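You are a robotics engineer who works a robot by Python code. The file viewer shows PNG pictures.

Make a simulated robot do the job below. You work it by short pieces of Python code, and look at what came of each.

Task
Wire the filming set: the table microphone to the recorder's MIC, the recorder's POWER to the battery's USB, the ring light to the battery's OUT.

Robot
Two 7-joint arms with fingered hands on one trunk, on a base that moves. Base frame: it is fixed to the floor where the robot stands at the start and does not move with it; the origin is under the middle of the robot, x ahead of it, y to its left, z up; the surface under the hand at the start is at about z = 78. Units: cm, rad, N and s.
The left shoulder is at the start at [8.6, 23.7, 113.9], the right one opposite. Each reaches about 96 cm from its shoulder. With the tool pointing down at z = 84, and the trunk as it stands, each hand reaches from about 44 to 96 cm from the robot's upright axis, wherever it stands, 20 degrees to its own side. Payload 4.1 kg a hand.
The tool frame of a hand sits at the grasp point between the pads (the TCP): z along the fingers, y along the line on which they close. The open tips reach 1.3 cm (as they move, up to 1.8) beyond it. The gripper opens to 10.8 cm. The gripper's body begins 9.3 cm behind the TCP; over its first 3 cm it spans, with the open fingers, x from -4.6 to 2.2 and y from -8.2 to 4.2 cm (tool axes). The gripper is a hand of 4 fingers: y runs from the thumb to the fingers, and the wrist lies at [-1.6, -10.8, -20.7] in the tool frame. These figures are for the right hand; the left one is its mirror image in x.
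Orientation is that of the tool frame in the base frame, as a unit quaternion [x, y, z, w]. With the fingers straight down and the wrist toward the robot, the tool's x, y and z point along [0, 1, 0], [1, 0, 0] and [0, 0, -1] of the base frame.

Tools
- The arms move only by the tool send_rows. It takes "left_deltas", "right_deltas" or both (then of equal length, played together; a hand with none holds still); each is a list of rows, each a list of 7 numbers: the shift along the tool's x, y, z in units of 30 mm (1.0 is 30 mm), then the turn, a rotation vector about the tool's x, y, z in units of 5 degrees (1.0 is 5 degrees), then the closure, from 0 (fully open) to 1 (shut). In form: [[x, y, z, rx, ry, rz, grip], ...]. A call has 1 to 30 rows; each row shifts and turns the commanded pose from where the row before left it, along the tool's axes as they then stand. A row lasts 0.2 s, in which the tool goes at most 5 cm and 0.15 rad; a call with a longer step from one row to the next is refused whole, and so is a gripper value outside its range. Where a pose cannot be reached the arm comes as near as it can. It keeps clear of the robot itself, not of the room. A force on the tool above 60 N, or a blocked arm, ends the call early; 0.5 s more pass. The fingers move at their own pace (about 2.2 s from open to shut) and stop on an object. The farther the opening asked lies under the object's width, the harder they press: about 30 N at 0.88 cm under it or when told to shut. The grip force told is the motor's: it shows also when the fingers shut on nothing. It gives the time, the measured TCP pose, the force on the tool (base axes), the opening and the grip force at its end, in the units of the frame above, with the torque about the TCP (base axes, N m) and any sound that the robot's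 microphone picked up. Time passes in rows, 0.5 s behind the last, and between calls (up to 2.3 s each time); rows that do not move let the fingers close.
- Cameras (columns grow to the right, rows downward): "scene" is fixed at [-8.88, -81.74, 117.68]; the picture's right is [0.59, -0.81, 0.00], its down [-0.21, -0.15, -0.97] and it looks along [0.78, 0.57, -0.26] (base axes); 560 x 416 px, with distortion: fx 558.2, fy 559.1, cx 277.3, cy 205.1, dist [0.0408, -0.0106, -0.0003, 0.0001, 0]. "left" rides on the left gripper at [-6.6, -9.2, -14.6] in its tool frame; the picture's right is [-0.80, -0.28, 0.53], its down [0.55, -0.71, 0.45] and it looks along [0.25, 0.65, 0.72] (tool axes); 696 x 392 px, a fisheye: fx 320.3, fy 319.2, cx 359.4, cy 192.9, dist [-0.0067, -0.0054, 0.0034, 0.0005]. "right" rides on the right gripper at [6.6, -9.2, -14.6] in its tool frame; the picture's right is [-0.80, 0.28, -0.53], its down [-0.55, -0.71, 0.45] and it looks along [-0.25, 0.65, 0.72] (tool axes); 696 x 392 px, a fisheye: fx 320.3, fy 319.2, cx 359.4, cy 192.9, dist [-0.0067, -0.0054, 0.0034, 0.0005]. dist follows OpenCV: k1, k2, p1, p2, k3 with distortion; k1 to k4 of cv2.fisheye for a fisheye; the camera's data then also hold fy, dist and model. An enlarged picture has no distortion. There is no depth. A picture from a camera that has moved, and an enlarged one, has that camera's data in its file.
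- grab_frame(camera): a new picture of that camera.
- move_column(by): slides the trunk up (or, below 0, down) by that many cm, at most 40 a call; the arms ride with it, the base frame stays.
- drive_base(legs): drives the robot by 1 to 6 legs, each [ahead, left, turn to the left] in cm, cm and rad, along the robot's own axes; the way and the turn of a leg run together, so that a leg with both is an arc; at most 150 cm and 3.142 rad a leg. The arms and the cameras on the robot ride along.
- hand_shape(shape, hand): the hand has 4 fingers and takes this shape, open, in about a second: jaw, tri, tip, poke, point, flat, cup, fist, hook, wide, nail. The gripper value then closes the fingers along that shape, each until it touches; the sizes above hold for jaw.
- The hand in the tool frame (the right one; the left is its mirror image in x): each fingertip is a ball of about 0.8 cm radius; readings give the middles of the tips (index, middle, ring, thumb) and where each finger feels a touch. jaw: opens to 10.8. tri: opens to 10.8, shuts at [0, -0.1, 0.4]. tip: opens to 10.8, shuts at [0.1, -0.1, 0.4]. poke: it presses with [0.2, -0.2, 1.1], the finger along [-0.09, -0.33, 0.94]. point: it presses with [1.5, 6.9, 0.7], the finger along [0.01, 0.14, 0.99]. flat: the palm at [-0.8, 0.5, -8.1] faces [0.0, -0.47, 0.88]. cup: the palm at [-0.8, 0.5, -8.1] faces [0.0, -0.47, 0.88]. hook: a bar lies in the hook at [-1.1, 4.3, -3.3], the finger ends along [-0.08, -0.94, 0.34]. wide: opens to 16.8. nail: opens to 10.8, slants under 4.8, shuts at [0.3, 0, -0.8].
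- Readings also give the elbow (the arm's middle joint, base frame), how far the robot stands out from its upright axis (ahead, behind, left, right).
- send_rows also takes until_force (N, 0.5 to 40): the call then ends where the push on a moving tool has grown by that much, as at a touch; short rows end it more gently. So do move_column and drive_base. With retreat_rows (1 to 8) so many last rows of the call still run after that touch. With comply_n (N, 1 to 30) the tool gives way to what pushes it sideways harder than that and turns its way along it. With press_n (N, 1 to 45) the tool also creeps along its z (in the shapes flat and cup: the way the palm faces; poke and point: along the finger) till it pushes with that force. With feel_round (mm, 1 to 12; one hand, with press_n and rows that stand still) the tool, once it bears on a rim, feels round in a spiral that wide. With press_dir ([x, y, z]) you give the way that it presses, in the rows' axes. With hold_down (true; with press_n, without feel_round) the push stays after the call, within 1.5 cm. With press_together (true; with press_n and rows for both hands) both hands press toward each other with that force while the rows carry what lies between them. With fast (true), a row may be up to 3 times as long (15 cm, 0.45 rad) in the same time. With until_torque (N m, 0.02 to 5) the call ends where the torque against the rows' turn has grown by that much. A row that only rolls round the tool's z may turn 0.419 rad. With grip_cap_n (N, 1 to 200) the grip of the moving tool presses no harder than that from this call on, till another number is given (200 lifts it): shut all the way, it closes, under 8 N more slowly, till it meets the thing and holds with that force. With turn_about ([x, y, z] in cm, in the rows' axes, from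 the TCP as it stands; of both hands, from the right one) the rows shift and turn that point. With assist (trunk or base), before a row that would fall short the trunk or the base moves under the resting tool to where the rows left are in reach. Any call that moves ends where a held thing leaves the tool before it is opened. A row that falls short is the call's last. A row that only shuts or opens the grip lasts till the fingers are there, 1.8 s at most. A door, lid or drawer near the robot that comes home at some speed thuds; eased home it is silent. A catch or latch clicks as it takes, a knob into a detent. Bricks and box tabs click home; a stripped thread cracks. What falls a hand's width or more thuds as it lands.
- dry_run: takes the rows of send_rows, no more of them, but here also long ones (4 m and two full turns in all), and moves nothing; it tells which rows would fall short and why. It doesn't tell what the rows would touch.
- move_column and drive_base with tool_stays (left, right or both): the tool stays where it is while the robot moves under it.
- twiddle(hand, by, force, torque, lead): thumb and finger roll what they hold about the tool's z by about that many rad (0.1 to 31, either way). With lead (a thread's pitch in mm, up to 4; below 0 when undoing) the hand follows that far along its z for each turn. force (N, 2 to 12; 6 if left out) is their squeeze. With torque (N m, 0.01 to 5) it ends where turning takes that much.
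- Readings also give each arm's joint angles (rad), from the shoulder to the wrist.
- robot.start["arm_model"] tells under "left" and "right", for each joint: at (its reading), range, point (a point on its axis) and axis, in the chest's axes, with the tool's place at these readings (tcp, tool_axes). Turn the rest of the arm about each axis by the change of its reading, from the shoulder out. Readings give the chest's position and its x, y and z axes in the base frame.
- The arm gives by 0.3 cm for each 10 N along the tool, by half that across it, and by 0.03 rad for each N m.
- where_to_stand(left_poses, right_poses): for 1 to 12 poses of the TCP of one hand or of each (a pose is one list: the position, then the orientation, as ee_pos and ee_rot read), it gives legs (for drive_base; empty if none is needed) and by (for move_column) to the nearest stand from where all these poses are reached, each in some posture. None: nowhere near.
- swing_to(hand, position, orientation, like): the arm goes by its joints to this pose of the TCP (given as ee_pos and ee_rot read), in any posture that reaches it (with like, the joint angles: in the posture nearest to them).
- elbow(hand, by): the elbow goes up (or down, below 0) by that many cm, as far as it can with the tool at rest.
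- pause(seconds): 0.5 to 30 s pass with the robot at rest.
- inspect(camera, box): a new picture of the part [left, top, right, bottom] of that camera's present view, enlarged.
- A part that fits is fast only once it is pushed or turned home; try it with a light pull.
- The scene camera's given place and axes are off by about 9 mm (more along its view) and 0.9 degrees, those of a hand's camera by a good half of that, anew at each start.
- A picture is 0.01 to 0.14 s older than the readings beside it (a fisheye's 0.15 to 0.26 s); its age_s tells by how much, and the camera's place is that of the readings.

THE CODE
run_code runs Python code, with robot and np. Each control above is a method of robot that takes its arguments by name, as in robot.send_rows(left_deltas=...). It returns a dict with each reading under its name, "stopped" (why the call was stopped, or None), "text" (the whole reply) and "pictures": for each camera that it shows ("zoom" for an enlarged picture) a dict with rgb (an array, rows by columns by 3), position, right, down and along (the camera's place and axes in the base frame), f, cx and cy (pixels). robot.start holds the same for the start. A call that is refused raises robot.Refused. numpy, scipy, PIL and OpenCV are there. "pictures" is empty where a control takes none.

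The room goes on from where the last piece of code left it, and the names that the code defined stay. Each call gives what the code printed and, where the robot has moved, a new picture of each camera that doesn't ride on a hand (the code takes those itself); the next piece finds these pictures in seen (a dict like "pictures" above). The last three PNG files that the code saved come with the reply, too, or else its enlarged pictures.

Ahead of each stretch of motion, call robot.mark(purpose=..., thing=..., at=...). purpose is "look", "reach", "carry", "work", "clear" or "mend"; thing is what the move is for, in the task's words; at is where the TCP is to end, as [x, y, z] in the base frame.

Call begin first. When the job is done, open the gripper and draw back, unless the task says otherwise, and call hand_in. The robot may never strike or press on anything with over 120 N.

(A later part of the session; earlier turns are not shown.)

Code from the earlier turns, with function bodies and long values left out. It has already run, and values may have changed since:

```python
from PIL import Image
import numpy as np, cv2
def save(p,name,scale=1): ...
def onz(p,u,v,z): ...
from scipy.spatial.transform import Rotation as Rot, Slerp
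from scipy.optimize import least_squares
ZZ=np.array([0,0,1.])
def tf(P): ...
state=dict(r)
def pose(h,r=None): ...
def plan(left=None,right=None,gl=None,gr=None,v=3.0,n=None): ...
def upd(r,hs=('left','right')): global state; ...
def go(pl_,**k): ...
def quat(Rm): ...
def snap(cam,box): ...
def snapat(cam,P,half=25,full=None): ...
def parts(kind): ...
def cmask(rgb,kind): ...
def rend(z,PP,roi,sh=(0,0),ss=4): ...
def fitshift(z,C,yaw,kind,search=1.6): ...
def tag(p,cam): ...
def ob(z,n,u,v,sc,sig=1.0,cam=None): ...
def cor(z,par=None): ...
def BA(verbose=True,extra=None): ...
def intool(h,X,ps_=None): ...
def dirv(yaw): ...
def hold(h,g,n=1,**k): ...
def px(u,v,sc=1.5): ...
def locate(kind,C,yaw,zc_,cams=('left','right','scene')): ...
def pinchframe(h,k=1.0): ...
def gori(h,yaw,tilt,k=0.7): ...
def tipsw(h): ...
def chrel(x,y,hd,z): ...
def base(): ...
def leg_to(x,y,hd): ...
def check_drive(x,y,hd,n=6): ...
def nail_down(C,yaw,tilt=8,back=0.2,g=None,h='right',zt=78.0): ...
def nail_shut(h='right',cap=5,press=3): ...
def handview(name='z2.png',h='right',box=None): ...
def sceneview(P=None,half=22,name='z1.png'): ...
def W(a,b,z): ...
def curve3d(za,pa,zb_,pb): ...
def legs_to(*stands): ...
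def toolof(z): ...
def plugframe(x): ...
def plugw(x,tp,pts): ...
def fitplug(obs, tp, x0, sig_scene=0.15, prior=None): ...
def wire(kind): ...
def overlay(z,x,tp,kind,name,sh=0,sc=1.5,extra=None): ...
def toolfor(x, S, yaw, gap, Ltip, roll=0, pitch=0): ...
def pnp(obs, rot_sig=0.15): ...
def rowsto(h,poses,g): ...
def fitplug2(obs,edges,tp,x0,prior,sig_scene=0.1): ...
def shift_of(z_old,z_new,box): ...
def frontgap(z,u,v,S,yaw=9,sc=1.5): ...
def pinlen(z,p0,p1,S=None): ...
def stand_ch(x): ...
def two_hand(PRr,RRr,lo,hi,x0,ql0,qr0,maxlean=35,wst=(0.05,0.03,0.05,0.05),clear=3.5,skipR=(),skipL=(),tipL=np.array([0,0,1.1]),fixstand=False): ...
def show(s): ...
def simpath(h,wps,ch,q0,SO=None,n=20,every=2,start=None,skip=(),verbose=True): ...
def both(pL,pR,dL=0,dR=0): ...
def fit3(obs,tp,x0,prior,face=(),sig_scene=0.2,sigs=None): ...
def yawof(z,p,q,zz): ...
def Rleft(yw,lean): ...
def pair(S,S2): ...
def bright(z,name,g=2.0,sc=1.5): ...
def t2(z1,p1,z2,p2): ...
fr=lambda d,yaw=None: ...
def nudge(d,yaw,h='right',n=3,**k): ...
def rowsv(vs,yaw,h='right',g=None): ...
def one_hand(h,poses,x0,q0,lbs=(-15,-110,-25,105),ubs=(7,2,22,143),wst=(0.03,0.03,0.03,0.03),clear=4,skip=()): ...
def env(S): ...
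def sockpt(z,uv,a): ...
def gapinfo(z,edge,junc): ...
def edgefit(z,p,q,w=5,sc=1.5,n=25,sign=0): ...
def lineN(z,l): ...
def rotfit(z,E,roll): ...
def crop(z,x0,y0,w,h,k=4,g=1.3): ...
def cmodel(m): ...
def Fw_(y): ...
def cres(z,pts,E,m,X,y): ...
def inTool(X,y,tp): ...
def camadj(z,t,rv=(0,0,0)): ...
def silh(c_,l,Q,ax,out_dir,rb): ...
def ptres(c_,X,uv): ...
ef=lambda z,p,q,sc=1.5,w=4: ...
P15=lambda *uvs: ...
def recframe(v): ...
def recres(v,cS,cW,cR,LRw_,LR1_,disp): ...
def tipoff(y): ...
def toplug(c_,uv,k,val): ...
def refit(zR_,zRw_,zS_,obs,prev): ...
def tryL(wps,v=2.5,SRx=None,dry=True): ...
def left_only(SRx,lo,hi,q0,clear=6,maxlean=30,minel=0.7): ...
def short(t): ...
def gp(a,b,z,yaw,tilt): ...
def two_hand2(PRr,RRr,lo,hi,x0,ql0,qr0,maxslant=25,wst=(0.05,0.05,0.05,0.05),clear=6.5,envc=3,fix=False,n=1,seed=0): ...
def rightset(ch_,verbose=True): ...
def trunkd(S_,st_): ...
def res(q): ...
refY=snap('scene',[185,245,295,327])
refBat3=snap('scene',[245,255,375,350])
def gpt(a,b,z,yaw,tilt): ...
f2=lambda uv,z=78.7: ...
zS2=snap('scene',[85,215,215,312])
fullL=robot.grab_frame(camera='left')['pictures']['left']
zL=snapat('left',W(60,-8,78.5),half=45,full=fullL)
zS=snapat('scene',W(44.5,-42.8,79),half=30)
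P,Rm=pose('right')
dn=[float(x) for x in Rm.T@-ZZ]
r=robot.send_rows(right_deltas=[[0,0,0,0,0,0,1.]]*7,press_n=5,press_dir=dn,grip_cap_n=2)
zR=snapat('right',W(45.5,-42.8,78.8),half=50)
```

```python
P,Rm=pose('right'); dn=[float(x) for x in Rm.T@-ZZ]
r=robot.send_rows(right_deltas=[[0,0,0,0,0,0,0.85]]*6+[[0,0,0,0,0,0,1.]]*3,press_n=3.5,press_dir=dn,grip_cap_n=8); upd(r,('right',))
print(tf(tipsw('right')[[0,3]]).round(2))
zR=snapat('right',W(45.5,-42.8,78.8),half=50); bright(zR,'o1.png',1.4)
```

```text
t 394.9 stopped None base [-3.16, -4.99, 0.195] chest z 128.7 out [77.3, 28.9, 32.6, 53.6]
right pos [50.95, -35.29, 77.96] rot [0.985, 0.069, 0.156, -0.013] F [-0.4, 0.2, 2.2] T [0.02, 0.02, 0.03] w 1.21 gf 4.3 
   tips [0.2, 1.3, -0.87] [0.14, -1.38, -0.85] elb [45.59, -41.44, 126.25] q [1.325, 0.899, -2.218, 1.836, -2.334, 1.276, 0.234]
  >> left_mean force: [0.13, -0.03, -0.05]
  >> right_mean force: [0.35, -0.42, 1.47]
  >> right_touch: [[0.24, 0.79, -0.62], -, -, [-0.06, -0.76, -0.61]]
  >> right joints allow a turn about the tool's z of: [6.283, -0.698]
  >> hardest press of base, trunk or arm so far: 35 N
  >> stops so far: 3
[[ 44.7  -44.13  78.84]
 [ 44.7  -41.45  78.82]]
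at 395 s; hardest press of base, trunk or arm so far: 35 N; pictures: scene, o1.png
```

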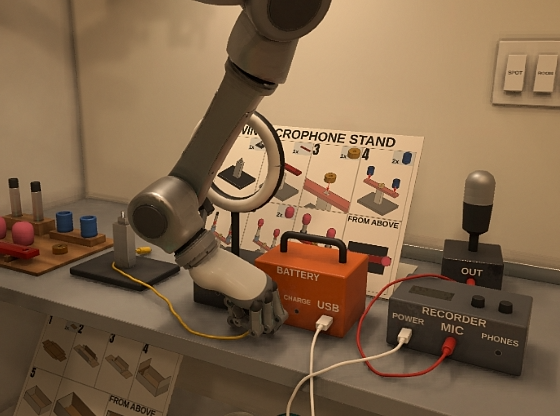

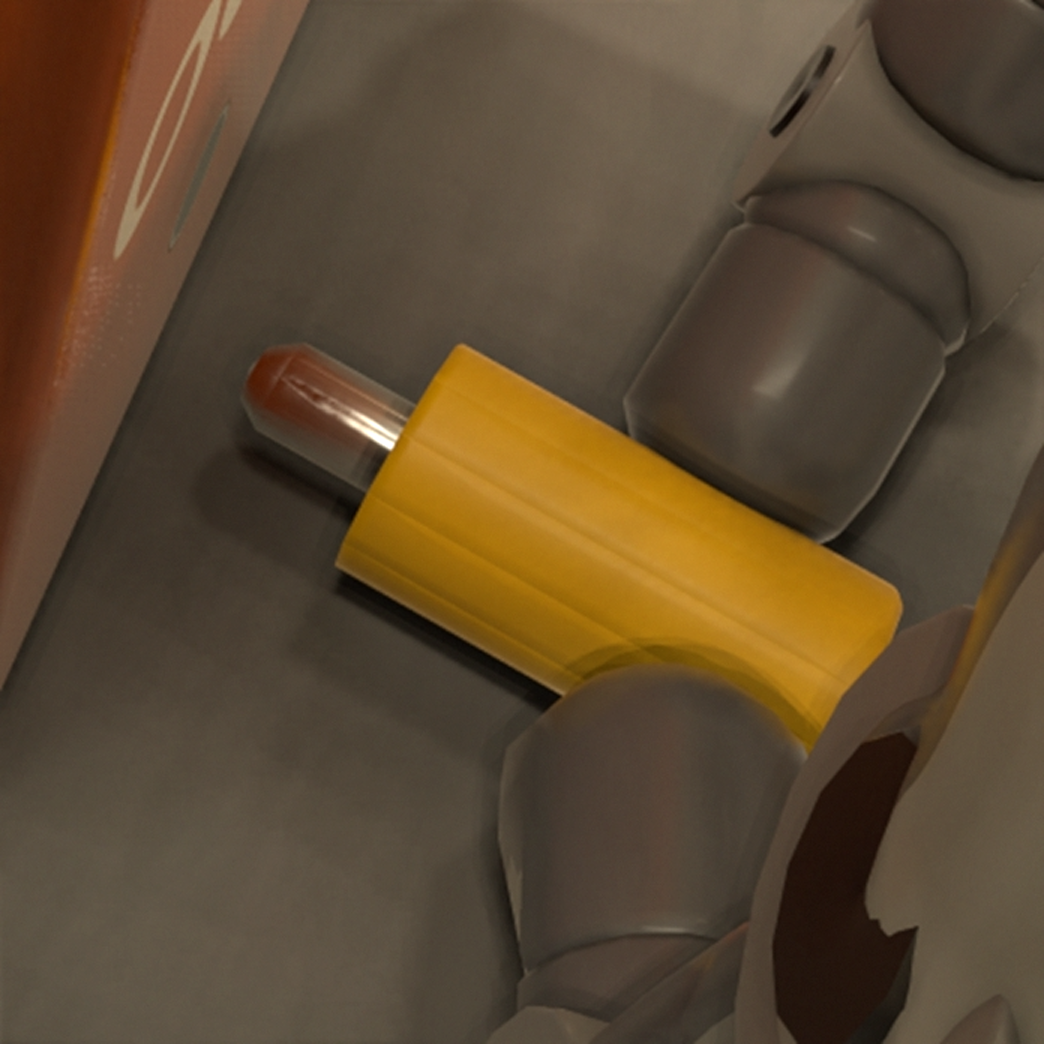

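```python
c_=cor(zR); zR3=zR
e1=ef(zR,(475,351),(620,430))[0]; e2=ef(zR,(345,570),(555,692))[0]; e3=ef(zR,(835,552),(888,583))[0]
def yawl(l,zz): a=onz(c_,*l[0],zz); b=onz(c_,*l[1],zz); return np.degrees(np.arctan2(*(a-b)[[1,0]]))
yP=np.mean([yawl([e1[0],e3[1]],79.05),yawl(e2,78.35)]); print(yawl([e1[0],e3[1]],79.05),yawl(e2,78.35))
front=onz(c_,*px(398,454),78.7); tip=onz(c_,*px(250,378),78.7); print('front',tf(front).round(2),'tip',tf(tip).round(2))
S_r=onz(c_,*px(200,177),80.75); print('socket',tf(S_r).round(2),'bottom edge',[tf(onz(c_,*px(*uv),78.2)).round(2) for uv in [(307,2),(2,688)]])
print('scene socket',tf(sockpt(refY,((835+.5)*0.75-.5,(603+.5)*0.75-.5),48.25)).round(2), 'ring',tf(sockpt(refY,((333+.5)*0.75-.5,(484+.5)*0.75-.5),48.0)).round(2))
print('bottom edges scene',[tf(onz(cor(refY),*px(*uv,2),78.15)).round(2) for uv in [(105,580),(590,696),(720,730),(1100,825)]])
print(toolof(zR)[0]-pose('right')[0])
```

```text
-0.35254321476401834 -0.33385149116678703
front [ 46.5  -43.19  78.7 ] tip [ 47.4  -43.29  78.7 ]
socket [ 47.93 -43.01  80.75] bottom edge [array([ 48.02, -46.25,  78.2 ]), array([ 47.97, -41.32,  78.2 ])]
scene socket [ 48.25 -42.82  80.65] ring [ 48.   -33.82  80.81]
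bottom edges scene [array([ 47.98, -29.34,  78.15]), array([ 48.11, -38.54,  78.15]), array([ 48.05, -40.92,  78.15]), array([ 48.03, -47.51,  78.15])]
[-0.17 -0.06 -0.04]
at 395 s; hardest press of base, trunk or arm so far: 35 N; pictures: none, as the robot has not moved
```

```python
tp=toolof(zR3); tipT=tp[1].T@(tip-tp[0]); P,Rm=pose('right')
Rn=Rot.from_euler('z',9.5,degrees=True).as_matrix()@Rm
tgt=P+(W(47.5,-43.0,80.8)-tip)-(Rn-Rm)@tipT
robot.mark(purpose='carry',thing="yellow lead's first plug to the battery's OUT",at=[float(x) for x in tgt])
Rh=Rot.from_euler('z',4,degrees=True).as_matrix()@Rm
pl=plan(right=[(P+W(0,-0.03,1.2),Rh),(tgt,Rn)],n=8); go(pl,grip_cap_n=10)
zR=snapat('right',W(46.8,-43,80.75),half=42); bright(zR,'o1.png',1.4)
zS=snapat('scene',W(44.5,-42.8,80.8),half=30); bright(zS,'o2.png',1.5)
```

```text
t 397.0 stopped None base [-3.16, -4.99, 0.195] chest z 128.33 out [77.3, 28.9, 32.4, 55.8]
right pos [50.94, -35.42, 80.08] rot [0.977, 0.148, 0.153, -0.024] F [0.0, 0.0, -0.3] T [0.01, 0.0, 0.02] w 1.21 gf 4.7 
   tips [0.2, 1.3, -0.87] [0.14, -1.38, -0.85] elb [44.53, -43.6, 128.05] q [1.351, 0.979, -2.211, 1.943, -2.454, 1.285, 0.134]
  >> right_touch: [[0.3, 0.75, -0.73], -, -, [0.03, -0.62, -0.86]]
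  >> right joints allow a turn about the tool's z of: [6.283, -0.524]
  >> hardest press of base, trunk or arm so far: 35 N
  >> stops so far: 3
  err right [-0.1   0.03  0.02] [-0.2   0.15 -0.31]
at 397 s; hardest press of base, trunk or arm so far: 35 N; pictures: scene, o1.png, o2.png
```

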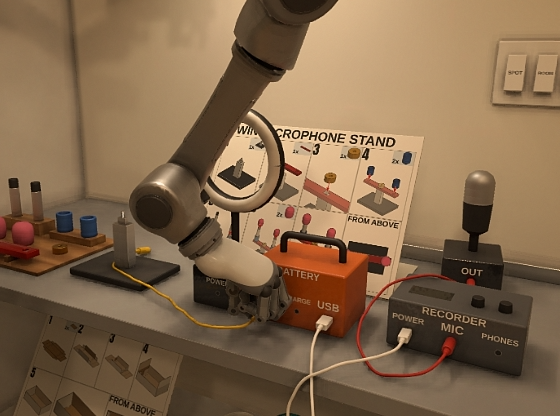

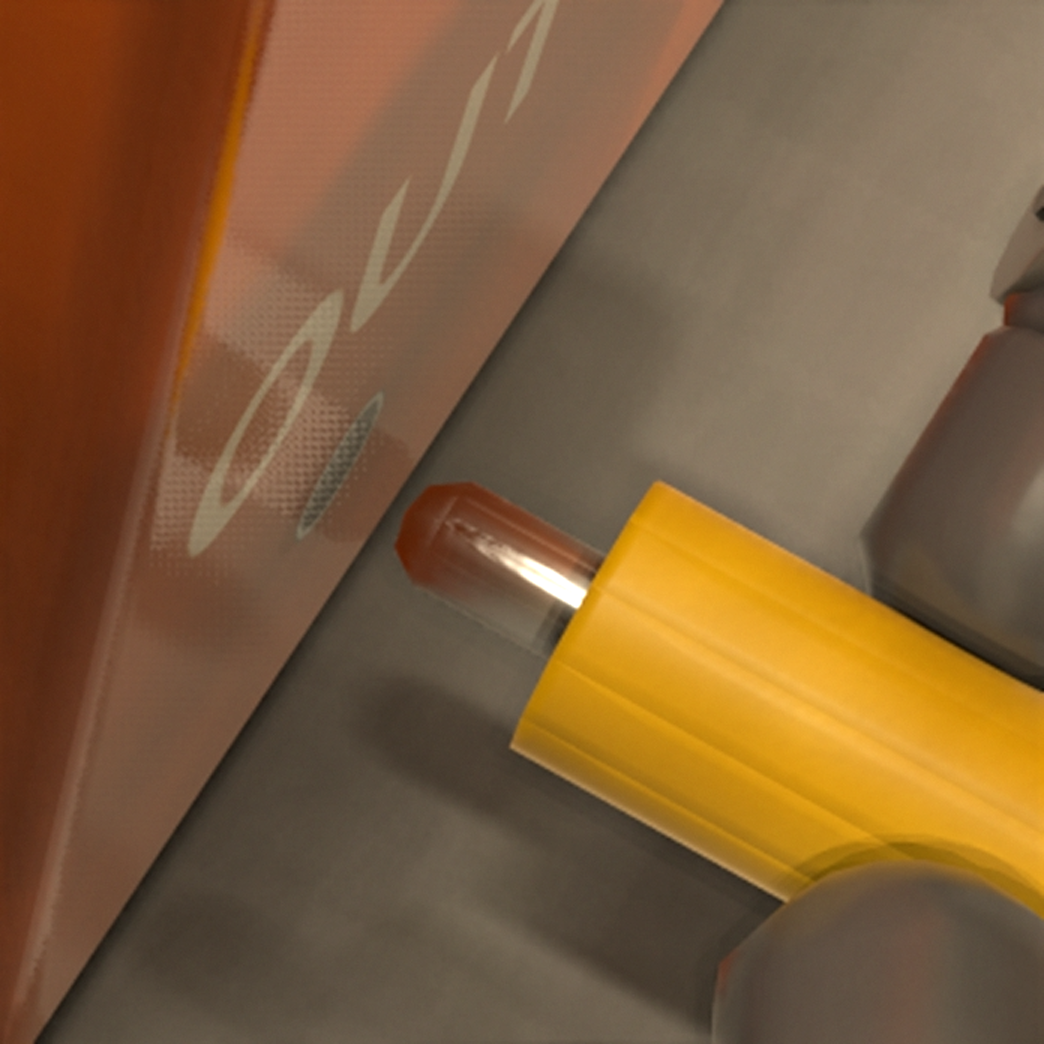

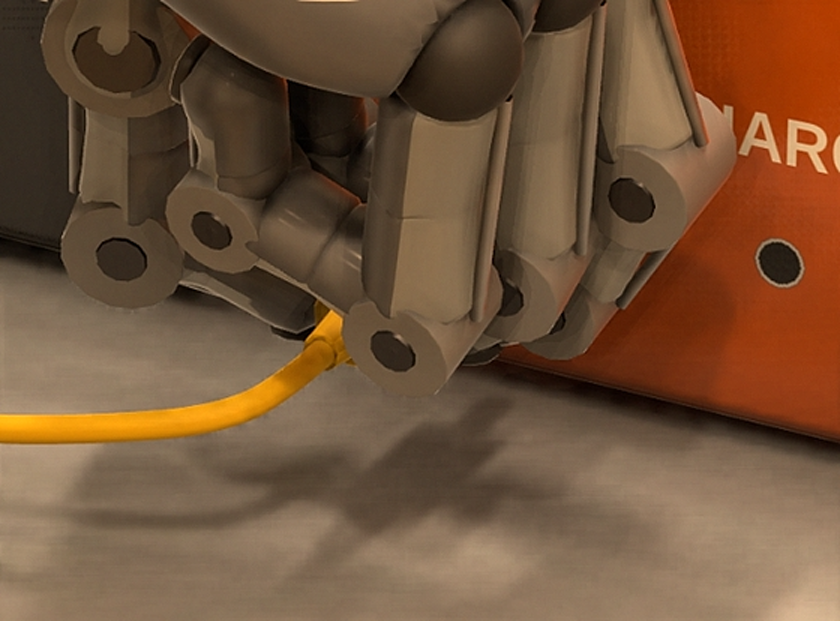

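```python
def yfit(zR_,o,zS_=None,S_scene=None,X0=None,yaw0=9,zprior=None,Lre=3.8):
    E_={k:ef(zR_,*v)[0] for k,v in o['edges'].items()}; cR=cor(zR_)
    Sr=onz(cR,*px(*o['sock']),80.75) if 'sock' in o else None
    def res(u):
        X=u[:3]; F=Fw_([u[3],u[4],0]); ax=F[:,0]; out=[]; d=np.array(cR['position'])-X; d/=np.linalg.norm(d); sd_=np.cross(d,ax); sd_/=np.linalg.norm(sd_); sd_*=np.sign(sd_@F[:,1])
        for k,l in E_.items(): out+=list(silh(cR,l,X,ax,sd_*(1 if k.startswith('far') else -1),u[5])/0.008)
        out+=list(ptres(cR,X,px(*np.mean(o['corners'],0)))/0.015)
        if 'tip' in o: out+=list(ptres(cR,X+0.93*ax,px(*o['tip']))/0.025)
        if 'mid' in o: up=np.cross(ax,sd_); up*=np.sign(up@d); out+=list(ptres(cR,X+0.65*up,px(*o['mid']))[:1]/0.015)
        if zS_ is not None: out+=list(ptres(cor(zS_),X-Lre*ax+(S_scene-Sr)+u[6]*(Sr-np.array(cR['position']))/17,px(*o['relief']))/0.04)
        if zprior is not None: out.append((X[2]-zprior[0])/zprior[1])
        return np.r_[out,(u[5]-o.get('r',0.65))/o.get('sr',0.01),u[6]/0.12]
    r=least_squares(res,np.r_[X0,yaw0,0,0.65,0]); u=r.x; Cv=np.linalg.inv(r.jac.T@r.jac)
    T=u[:3]+0.93*Fw_([u[3],u[4],0])[:,0]
    print('front',tf(u[:3]).round(2),'yaw,pitch',u[3:5].round(1),np.sqrt(np.diag(Cv))[3:5].round(1),'r',u[5].round(3),'res',r.fun.round(1))
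    if Sr is not None: print('tip - socket',tf(T-Sr-u[6]*(Sr-np.array(cR['position']))/17*-1).round(2),'sd z',np.sqrt(Cv[2,2]).round(2))
    return u
u0=yfit(zR3,dict(edges=dict(far=((475,351),(620,430)),far2=((835,552),(888,583)),near=((345,570),(555,692))),corners=[(461,344),(335,565)],tip=(250,378),mid=(390,448),sr=0.1),X0=front,yaw0=0,zprior=(78.7,0.01))
S_sc=sockpt(refY,((835+.5)*0.75-.5,(603+.5)*0.75-.5),48.05); print(tf(S_sc))
oY=dict(edges=dict(far=((675,488),(860,590)),near=((520,752),(780,896))),corners=[(660,480),(510,746)],tip=(405,523),mid=(578.5,604),sock=(340,466),relief=(318,351),r=u0[5])
u1=yfit(zR,oY,X0=W(46.6,-43,80.8),zprior=(80.85,0.15)); u1=yfit(zR,oY,zS,S_sc,X0=W(46.6,-43,80.8),zprior=(80.85,0.15))
print('hand lift',(toolof(zR)[0]-toolof(zR3)[0])[2])
```

```text
front [ 46.49 -43.19  78.7 ] yaw,pitch [-0.6 -0.6] [1.  1.5] r 0.691 res [ 0.4  0.1 -0.1 -0.2 -0.2 -0.1  0.3 -0.1  0.4 -1.5  0.  -0.   0.4  0. ]
[ 48.05 -42.92  80.75]
front [ 46.66 -43.    80.74] yaw,pitch [ 9.8 -0.1] [1.  1.5] r 0.684 res [ 0.2 -0.3 -0.5  0.1  0.2  0.3  0.2 -1.4 -0.  -0.7 -0.8  0. ]
tip - socket [-0.38  0.05 -0.01] sd z 0.12
front [ 46.68 -43.07  80.61] yaw,pitch [10.6  1.4] [0.8 1.3] r 0.689 res [ 0.2 -0.  -0.5  0.1 -0.2  0.1  0.1 -1.5  0.7  0.2 -0.5 -1.6 -0.2  0.8]
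tip - socket [-0.35 -0.07 -0.2 ] sd z 0.09
hand lift 1.9981894843157448
at 397 s; hardest press of base, trunk or arm so far: 35 N; pictures: none, as the robot has not moved
```

```python
P,Rm=pose('right'); Pref=P.copy()
robot.mark(purpose='work',thing="push the yellow plug into the battery's OUT",at=[float(x) for x in P+W(1.35,0,0)])
r=robot.send_rows(right_deltas=rowsv([(0.12,0.0,0.015)]*3+[(0.1,0,0)]*8,9),until_force=4); upd(r,('right',))
print('moved',tf(pose('right')[0]-P).round(2),'F',tf(np.array(state['right_contact_force'])).round(1))
zR=snapat('right',W(47.2,-43,80.75),half=42); bright(zR,'o1.png',1.4)
```

```text
t 399.8 stopped stopped in row 11 (right hand): the force on the tool changed by as much as was asked; the commanded pose now lies on the row's line, as far along as the tool got base [-3.16, -4.99, 0.195] chest z 128.34 out [77.3, 28.9, 32.5, 55.7]
right pos [51.88, -35.57, 80.09] rot [0.977, 0.148, 0.153, -0.024] F [-3.3, -0.2, 0.3] T [0.03, -0.05, 0.02] w 1.01 gf 10.6 
   tips [0.33, 1.21, -0.82] [0.12, -1.35, -0.88] elb [44.8, -43.84, 128.25] q [1.356, 0.979, -2.208, 1.922, -2.443, 1.271, 0.115]
  >> right_touch: [[0.31, 0.7, -0.7], -, -, [0.17, -0.7, -0.89]]
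  >> right joints allow a turn about the tool's z of: [6.283, -0.524]
  >> hardest press of base, trunk or arm so far: 35 N
  >> stops so far: 3
  >> stopped in row 11 (right hand): the force on the tool changed by as much as was asked; the commanded pose now lies on the row's line, as far along as the tool got
moved [ 0.9  -0.3   0.01] F [-3.3  0.3  0.3]
at 400 s; hardest press of base, trunk or arm so far: 35 N; pictures: scene, o1.png
```

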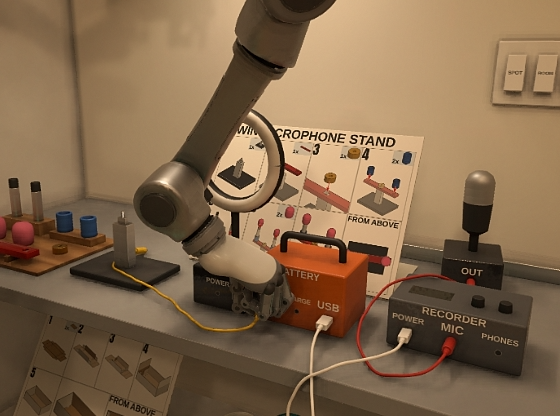

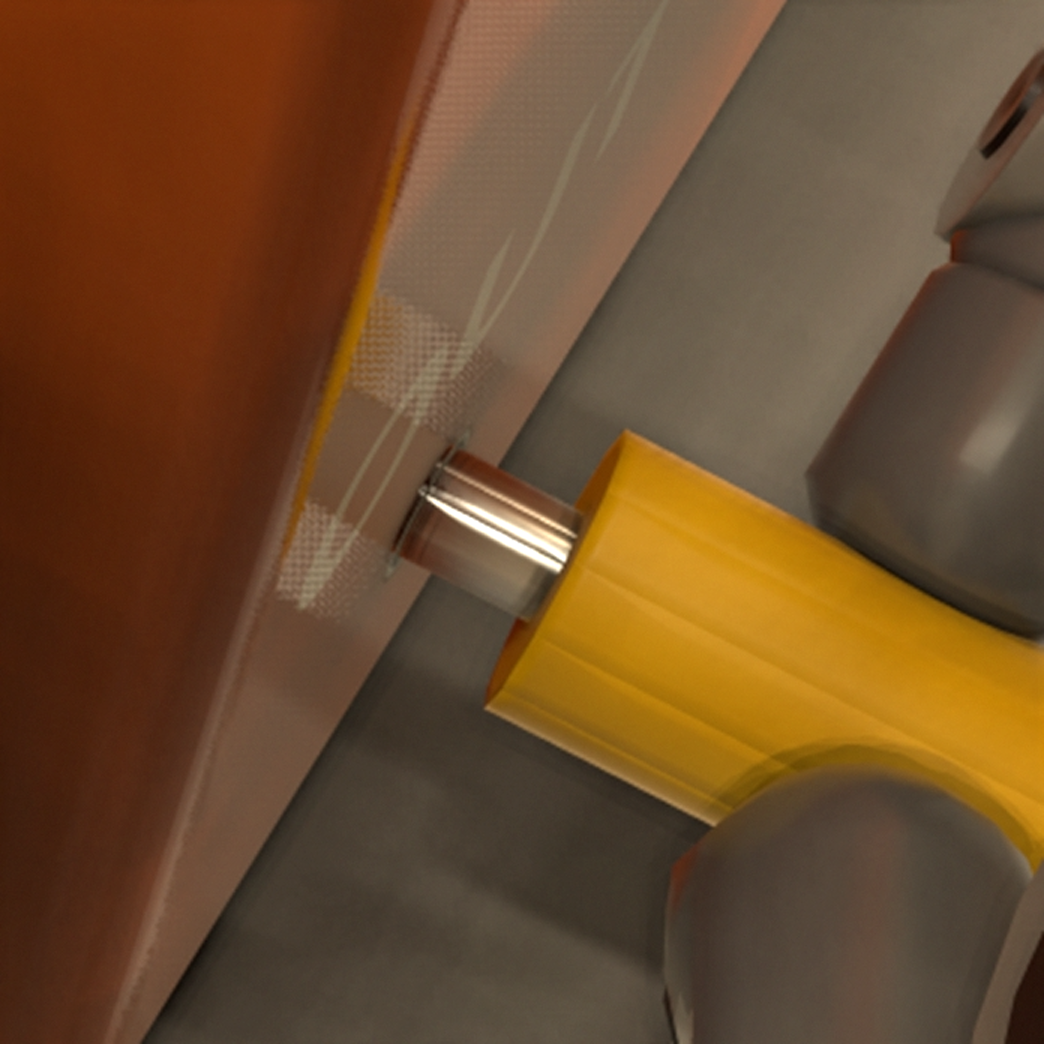

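```python
oY=dict(edges=dict(far=((640,438),(800,520)),near=((495,713),(710,824))),corners=[(627,431),(486,708)],mid=(566,572),r=0.69)
u1=yfit(zR,oY,X0=W(47.2,-43,80.7),zprior=(80.72,0.05))
c_=cor(zR); print('mouth',tf(onz(c_,*px(428,503),80.75)).round(2))
Image.fromarray(crop(zR,380,400,300,330,3,1.3)).save('o1.png')
```

```text
front [ 47.24 -43.15  80.73] yaw,pitch [14.5  5. ] [1.1 1.7] r 0.699 res [ 0.3  0.1  0.2  0.1  0.2 -0.3 -0.   0.2  0.9  0. ]
mouth [ 47.9  -43.1   80.75]
at 400 s; hardest press of base, trunk or arm so far: 35 N; pictures: o1.png
```

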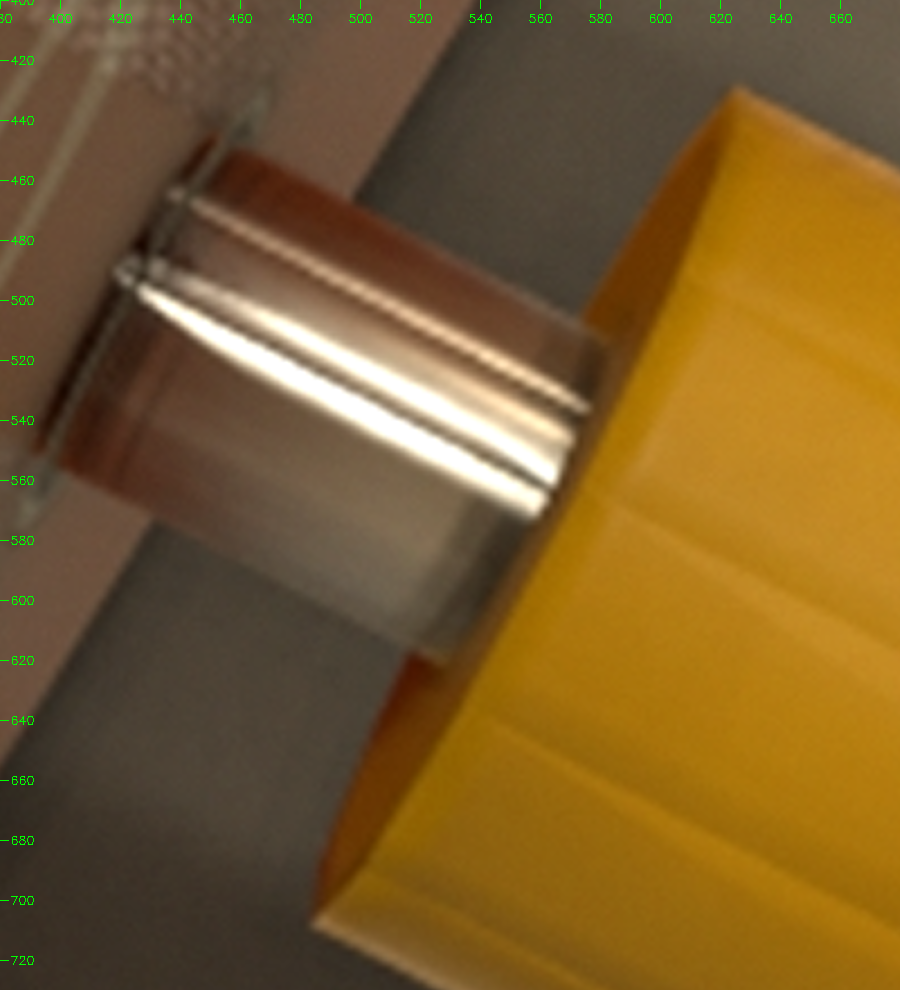

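```python
P,Rm=pose('right'); piv=np.array([0.22,-0.03,-0.83]); G0=P+Rm@piv
R2_=Rot.from_euler('z',-7.5,degrees=True).as_matrix()@Rm@Rot.from_euler('y',6,degrees=True).as_matrix()
pl=plan(right=[(G0+W(0.0,0.22,0.2)-R2_@piv,R2_)],n=6)
r=robot.send_rows(right_deltas=pl['right']['rows']+[[0,0,0,0,0,0,1.]]*2,press_n=5,press_dir=[float(x) for x in (Rm+R2_).T@dirv(9)/2],grip_cap_n=14); upd(r,('right',))
P2,R2_=pose('right'); print('pivot moved',tf(P2+R2_@piv-G0).round(2),'F',tf(np.array(state['right_contact_force'])).round(1))
zR=snapat('right',W(47.2,-43,80.75),half=42); bright(zR,'o1.png',1.4)
```

```text
t 401.9 stopped None base [-3.16, -4.99, 0.195] chest z 128.34 out [77.3, 28.9, 32.5, 55.5]
right pos [52.01, -35.22, 80.19] rot [0.974, 0.085, 0.207, -0.02] F [-3.4, -0.1, -1.2] T [0.02, -0.01, 0.05] w 1.0 gf 14.3 
   tips [0.29, 1.15, -0.75] [0.18, -1.18, -0.92] elb [44.76, -43.88, 126.85] q [1.312, 0.963, -2.157, 1.925, -2.459, 1.363, 0.276]
  >> left_mean force: [0.19, -0.14, -0.02]
  >> right_mean force: [-3.57, -0.16, -1.19]
  >> right_touch: [[0.2, 0.71, -0.74], -, -, [0.08, -0.58, -0.79]]
  >> right joints allow a turn about the tool's z of: [5.934, -0.698]
  >> hardest press of base, trunk or arm so far: 35 N
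  >> stops so far: 3
pivot moved [0.09 0.33 0.09] F [-3.4  0.4 -1.2]
at 402 s; hardest press of base, trunk or arm so far: 35 N; pictures: scene, o1.png
```

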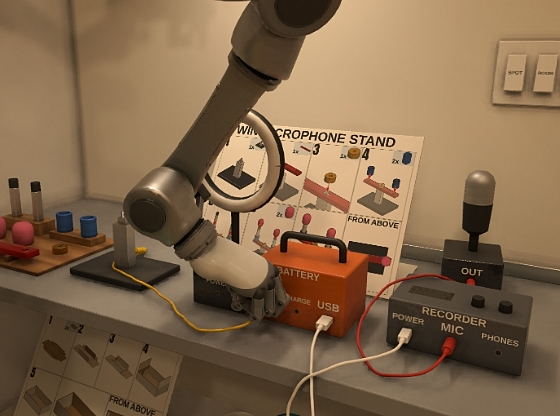

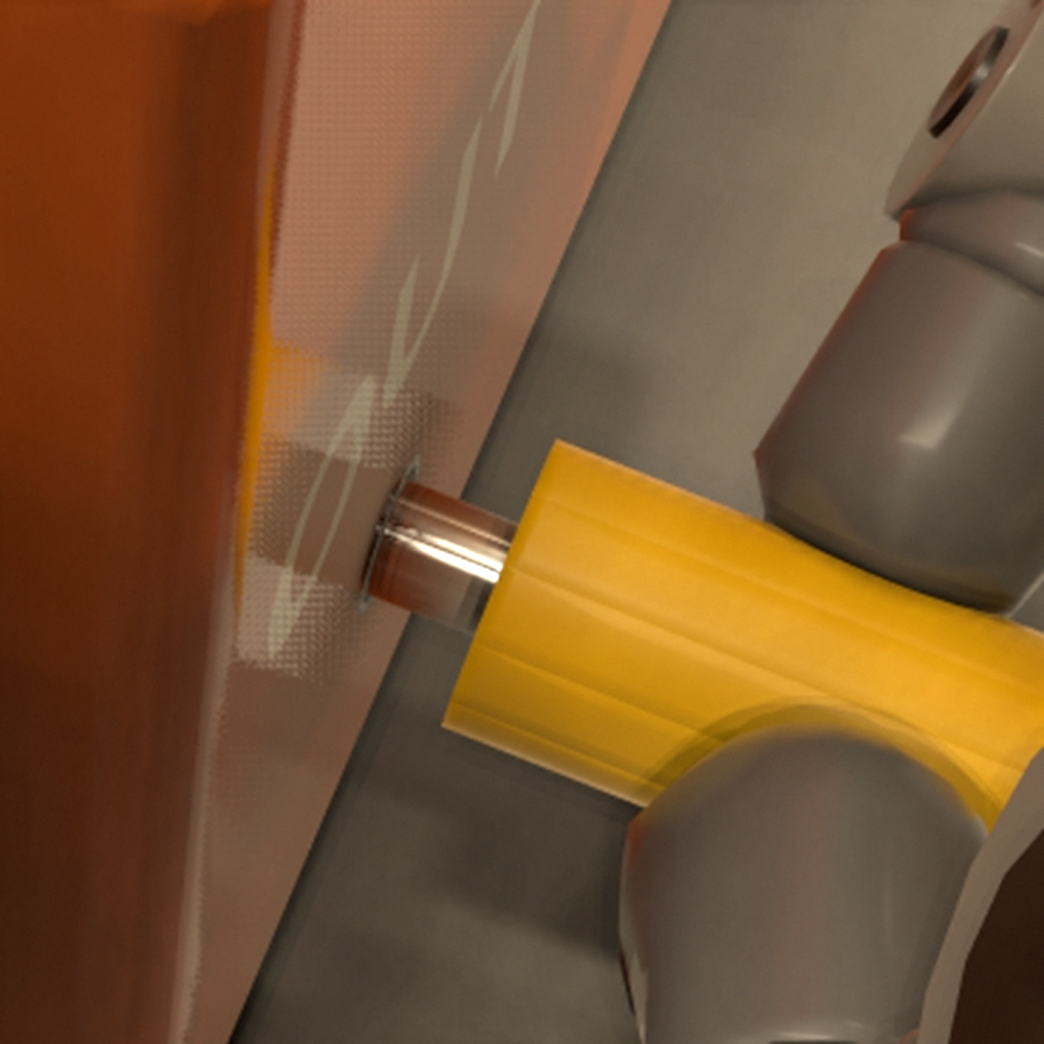

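```python
oY=dict(edges=dict(far=((570,445),(750,516)),near=((452,730),(630,801))),corners=[(556,440),(443,725)],mid=(499,580),r=0.69)
u1=yfit(zR,oY,X0=W(47.3,-43,80.75),zprior=(80.75,0.05))
if abs(u1[3]-9)<3.5 and abs(u1[4])<4:
    P,Rm=pose('right'); G0=P+Rm@piv
    r=robot.send_rows(right_deltas=rowsv([(0.05,0,0)]*4+[(0,0,0)]*3+[(0.09,0,-0.004)]*9,9),until_force=14,grip_cap_n=30); upd(r,('right',))
    P2,R2_=pose('right'); print('pivot moved',tf(P2+R2_@piv-G0).round(2),'F',tf(np.array(state['right_contact_force'])).round(1))
    zR=snapat('right',W(47.2,-43,80.75),half=42); bright(zR,'o1.png',1.4)
    nb=snap('scene',[245,255,375,350]); print(shift_of(refBat3,nb,(300,190,410,260)),shift_of(refBat3,nb,(400,0,545,110)))
```

```text
front [ 47.44 -42.96  80.76] yaw,pitch [9.7 4.5] [1.1 1.7] r 0.703 res [ 0.4  0.2  0.2  0.3  0.2 -0.3 -0.1  0.3  1.3  0. ]
at 402 s; hardest press of base, trunk or arm so far: 35 N; pictures: none, as the robot has not moved
```

```python
P,Rm=pose('right'); G0=P+Rm@piv
r=robot.send_rows(right_deltas=rowsv([(0.05,0,0.035)]*4+[(0,0,0)]*3+[(0.09,0,0)]*9,9),until_force=14,grip_cap_n=30); upd(r,('right',))
P2,R2_=pose('right'); print('pivot moved',tf(P2+R2_@piv-G0).round(2),'F',tf(np.array(state['right_contact_force'])).round(1))
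zR=snapat('right',W(47.2,-43,80.75),half=42); bright(zR,'o1.png',1.4)
nb=snap('scene',[245,255,375,350]); print(shift_of(refBat3,nb,(300,190,410,260)),shift_of(refBat3,nb,(400,0,545,110)))
```

```text
t 405.6 stopped None base [-3.17, -4.99, 0.194] chest z 128.43 out [77.2, 28.9, 32.4, 55.4]
right pos [52.38, -35.09, 80.53] rot [0.975, 0.084, 0.205, -0.021] F [-11.7, -3.4, 0.9] T [0.0, 0.0, -0.03] w 0.8 gf 30.1 
   tips [0.29, 1.15, -0.75] [0.11, -1.09, -0.9] elb [44.65, -43.59, 127.24] q [1.319, 0.962, -2.15, 1.908, -2.442, 1.353, 0.257]
  >> right_touch: [[0.21, 0.73, -0.79], -, -, [0.1, -0.64, -0.73]]
  >> right joints allow a turn about the tool's z of: [6.109, -0.698]
  >> heard: snap
  >> hardest press of base, trunk or arm so far: 35 N
  >> stops so far: 3
pivot moved [0.39 0.07 0.34] F [-12.1  -1.5   0.9]
(np.int64(0), np.int64(0), 0.99) (np.int64(0), np.int64(0), 0.99)
at 406 s; hardest press of base, trunk or arm so far: 35 N; pictures: scene, o1.png
```

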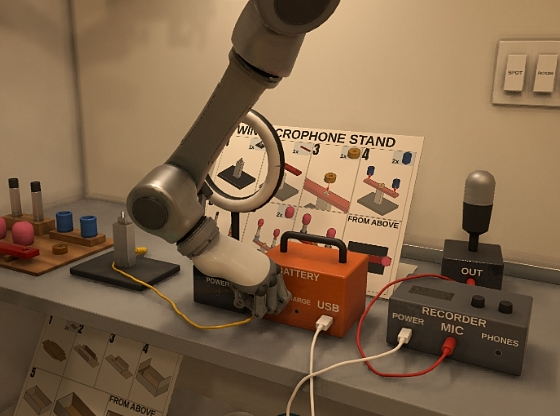

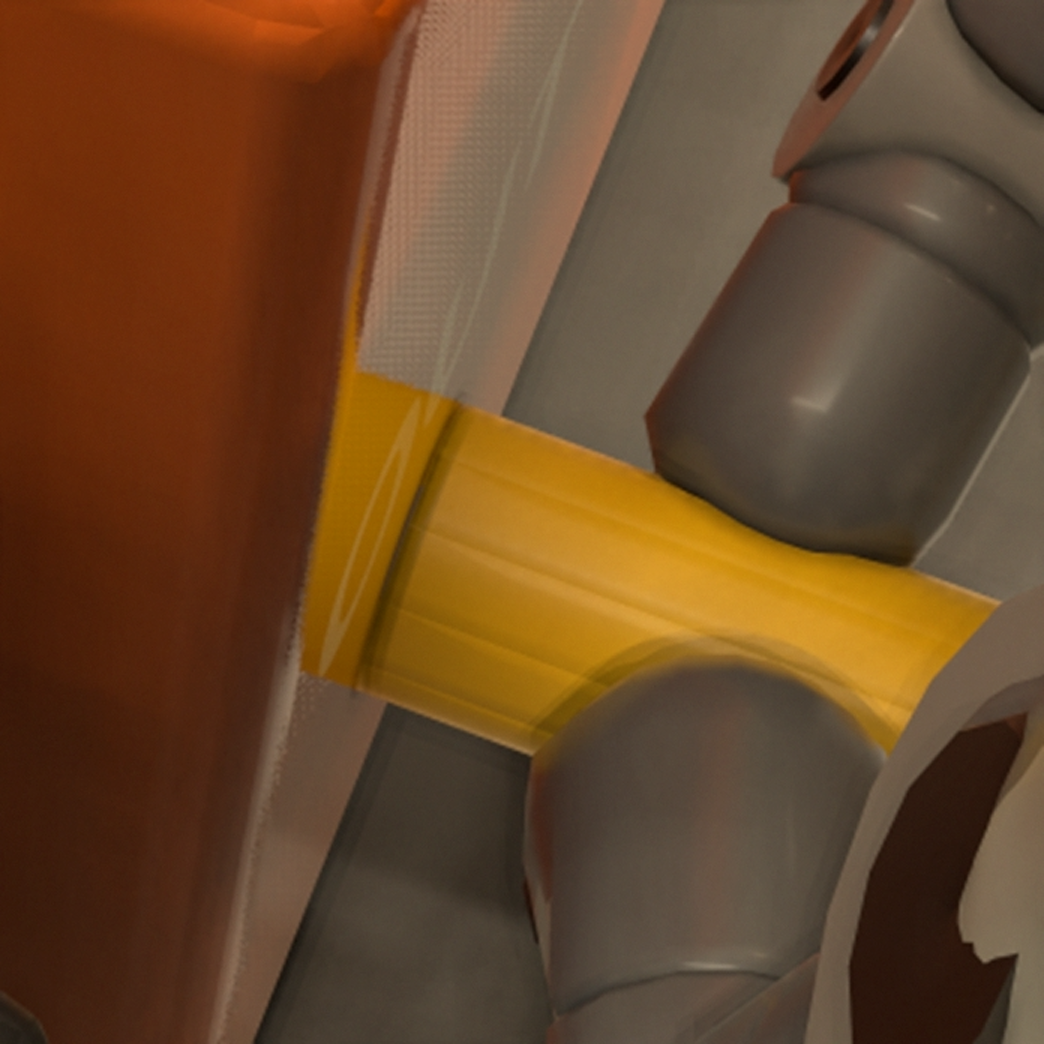

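```python
P,Rm=pose('right')
robot.mark(purpose='work',thing="light pull on the yellow plug in the battery's OUT",at=[float(x) for x in P+W(-0.25,0,0)])
r=robot.send_rows(right_deltas=rowsv([(-0.11,-0.006,0)]*7+[(0,0,0)]*2,9),until_force=17); upd(r,('right',))
print('moved',tf(pose('right')[0]-P).round(2),'F',tf(np.array(state['right_contact_force'])).round(1))
zR=snapat('right',W(47.2,-43,80.75),half=42); bright(zR,'o1.png',1.4)
zS2=snapat('scene',W(62,-6,79),half=22); bright(zS2,'o2.png',1.3)
fullL=robot.grab_frame(camera='left')['pictures']['left']
zL=snapat('left',W(62,-6,78.5),half=25,full=fullL); bright(zL,'o3.png',1.2)
```

```text
t 407.9 stopped None base [-3.16, -4.99, 0.195] chest z 128.36 out [77.3, 28.9, 32.5, 55.5]
right pos [52.51, -35.07, 80.36] rot [0.975, 0.085, 0.206, -0.02] F [1.2, -2.2, 1.5] T [0.02, 0.05, -0.07] w 0.76 gf 29.7 
   tips [0.29, 1.15, -0.75] [0.11, -1.09, -0.9] elb [44.6, -43.54, 126.94] q [1.316, 0.965, -2.15, 1.916, -2.452, 1.358, 0.265]
  >> left_mean force: [0.14, 0.13, 0.06]
  >> right_mean force: [1.55, -1.62, 0.71]
  >> right_touch: [[0.33, 0.74, -0.8], -, -, [0.09, -0.61, -0.69]]
  >> right joints allow a turn about the tool's z of: [5.934, -0.698]
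  >> hardest press of base, trunk or arm so far: 35 N
  >> stops so far: 3
moved [ 0.13 -0.   -0.17] F [ 0.8 -2.4  1.5]
at 408 s; hardest press of base, trunk or arm so far: 35 N; pictures: scene, o1.png, o2.png, o3.png
```

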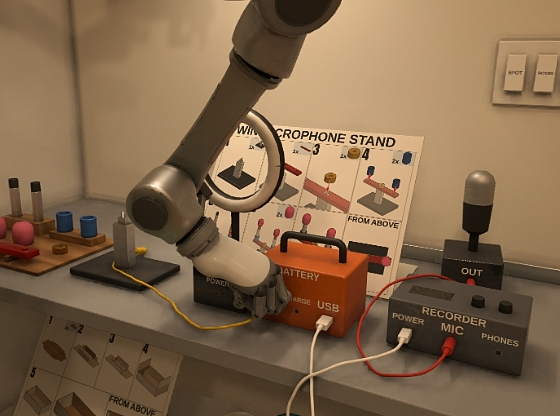

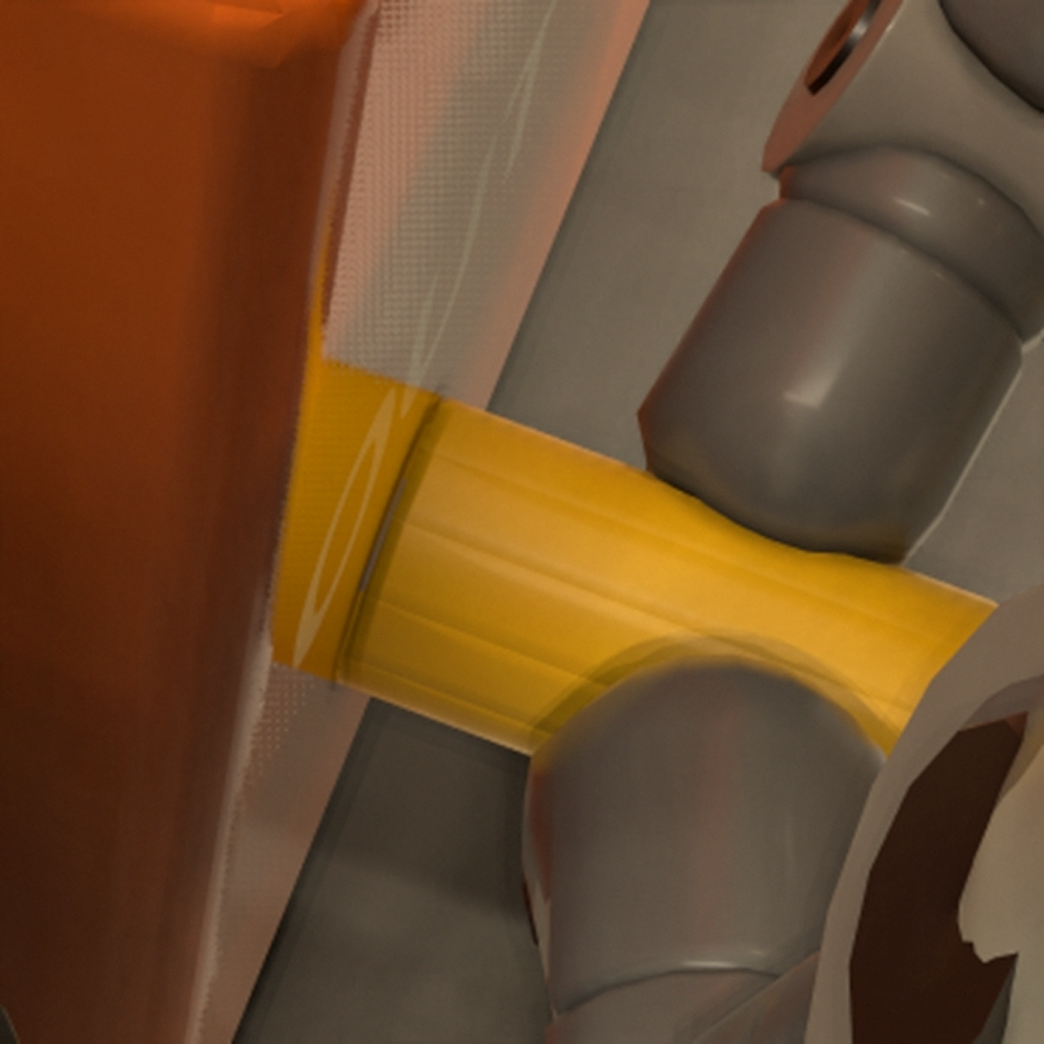

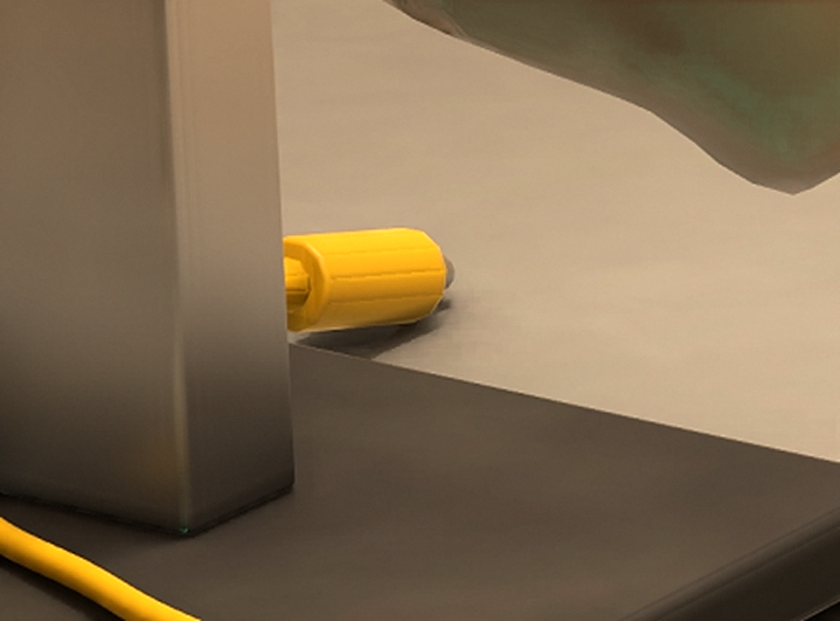

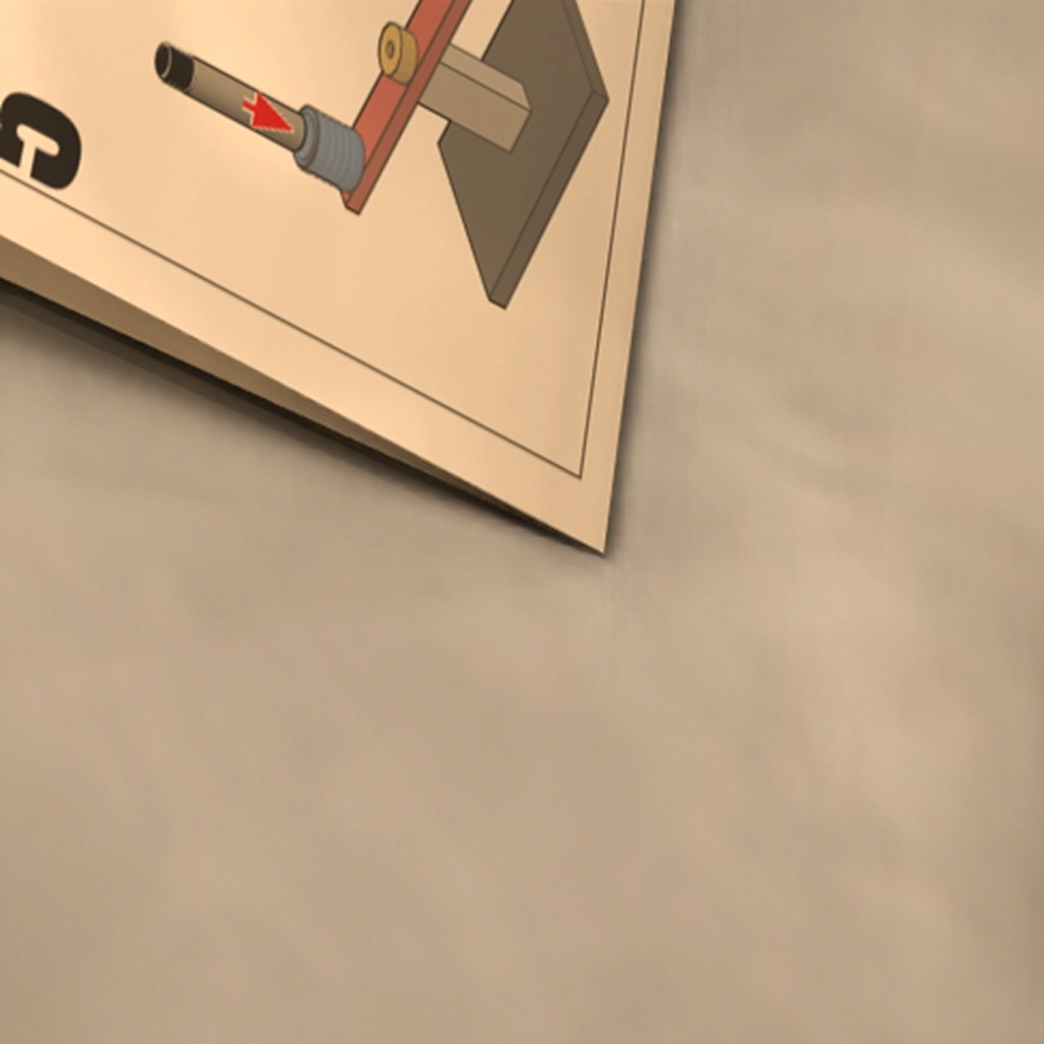

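```python
r=robot.send_rows(right_deltas=rowsv([(-0.07,-0.025,0.015)]*3+[(0,0,0)]*2,9),until_force=6); upd(r,('right',))
print('F',tf(np.array(state['right_contact_force'])).round(1))
zR=snapat('right',W(47.2,-43,80.75),half=42); bright(zR,'o1.png',1.4)
c_=cor(zS2)
print('plug2 front',tf(onz(c_,*px(418,274),78.75)).round(2),'tip',tf(onz(c_,*px(445,272),78.5)).round(2),'rear',[tf(onz(c_,*px(298,283),zz)).round(2) for zz in (79,79.3,79.6)])
print('plate back edge',[tf(onz(c_,*px(*uv),79.45)).round(2) for uv in [(295,343),(835,461)]],'post',tf(onz(c_,*px(293,487),79.5)).round(2),tf(onz(c_,*px(188,537),79.5)).round(2))
```

```text
t 409.4 stopped None base [-3.16, -4.99, 0.195] chest z 128.38 out [77.4, 28.9, 32.5, 55.6]
right pos [52.49, -35.1, 80.38] rot [0.975, 0.085, 0.206, -0.02] F [7.1, 1.5, -2.0] T [-0.02, 0.09, 0.0] w 0.71 gf 30.2 
   tips [0.29, 1.15, -0.75] [0.11, -1.09, -0.9] elb [44.62, -43.83, 126.95] q [1.316, 0.967, -2.152, 1.922, -2.456, 1.36, 0.267]
  >> left_mean force: [0.03, 0.34, 0.12]
  >> right_mean force: [6.2, 0.6, -1.25]
  >> right_touch: [[0.17, 0.77, -0.69], -, -, [0.08, -0.63, -0.73]]
  >> right joints allow a turn about the tool's z of: [5.934, -0.698]
  >> hardest press of base, trunk or arm so far: 35 N
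  >> stops so far: 3
F [ 7.2  0.4 -2. ]
plug2 front [62.98 -6.24 78.75] tip [63.8  -6.05 78.5 ] rear [array([61.26, -5.47, 79.  ]), array([60.61, -6.05, 79.3 ]), array([59.96, -6.63, 79.6 ])]
plate back edge [array([58.3 , -7.99, 79.45]), array([ 58.25, -17.42,  79.45])] post [ 53.79 -11.83  79.5 ] [ 51.7  -11.86  79.5 ]
at 409 s; hardest press of base, trunk or arm so far: 35 N; pictures: scene, o1.png
```

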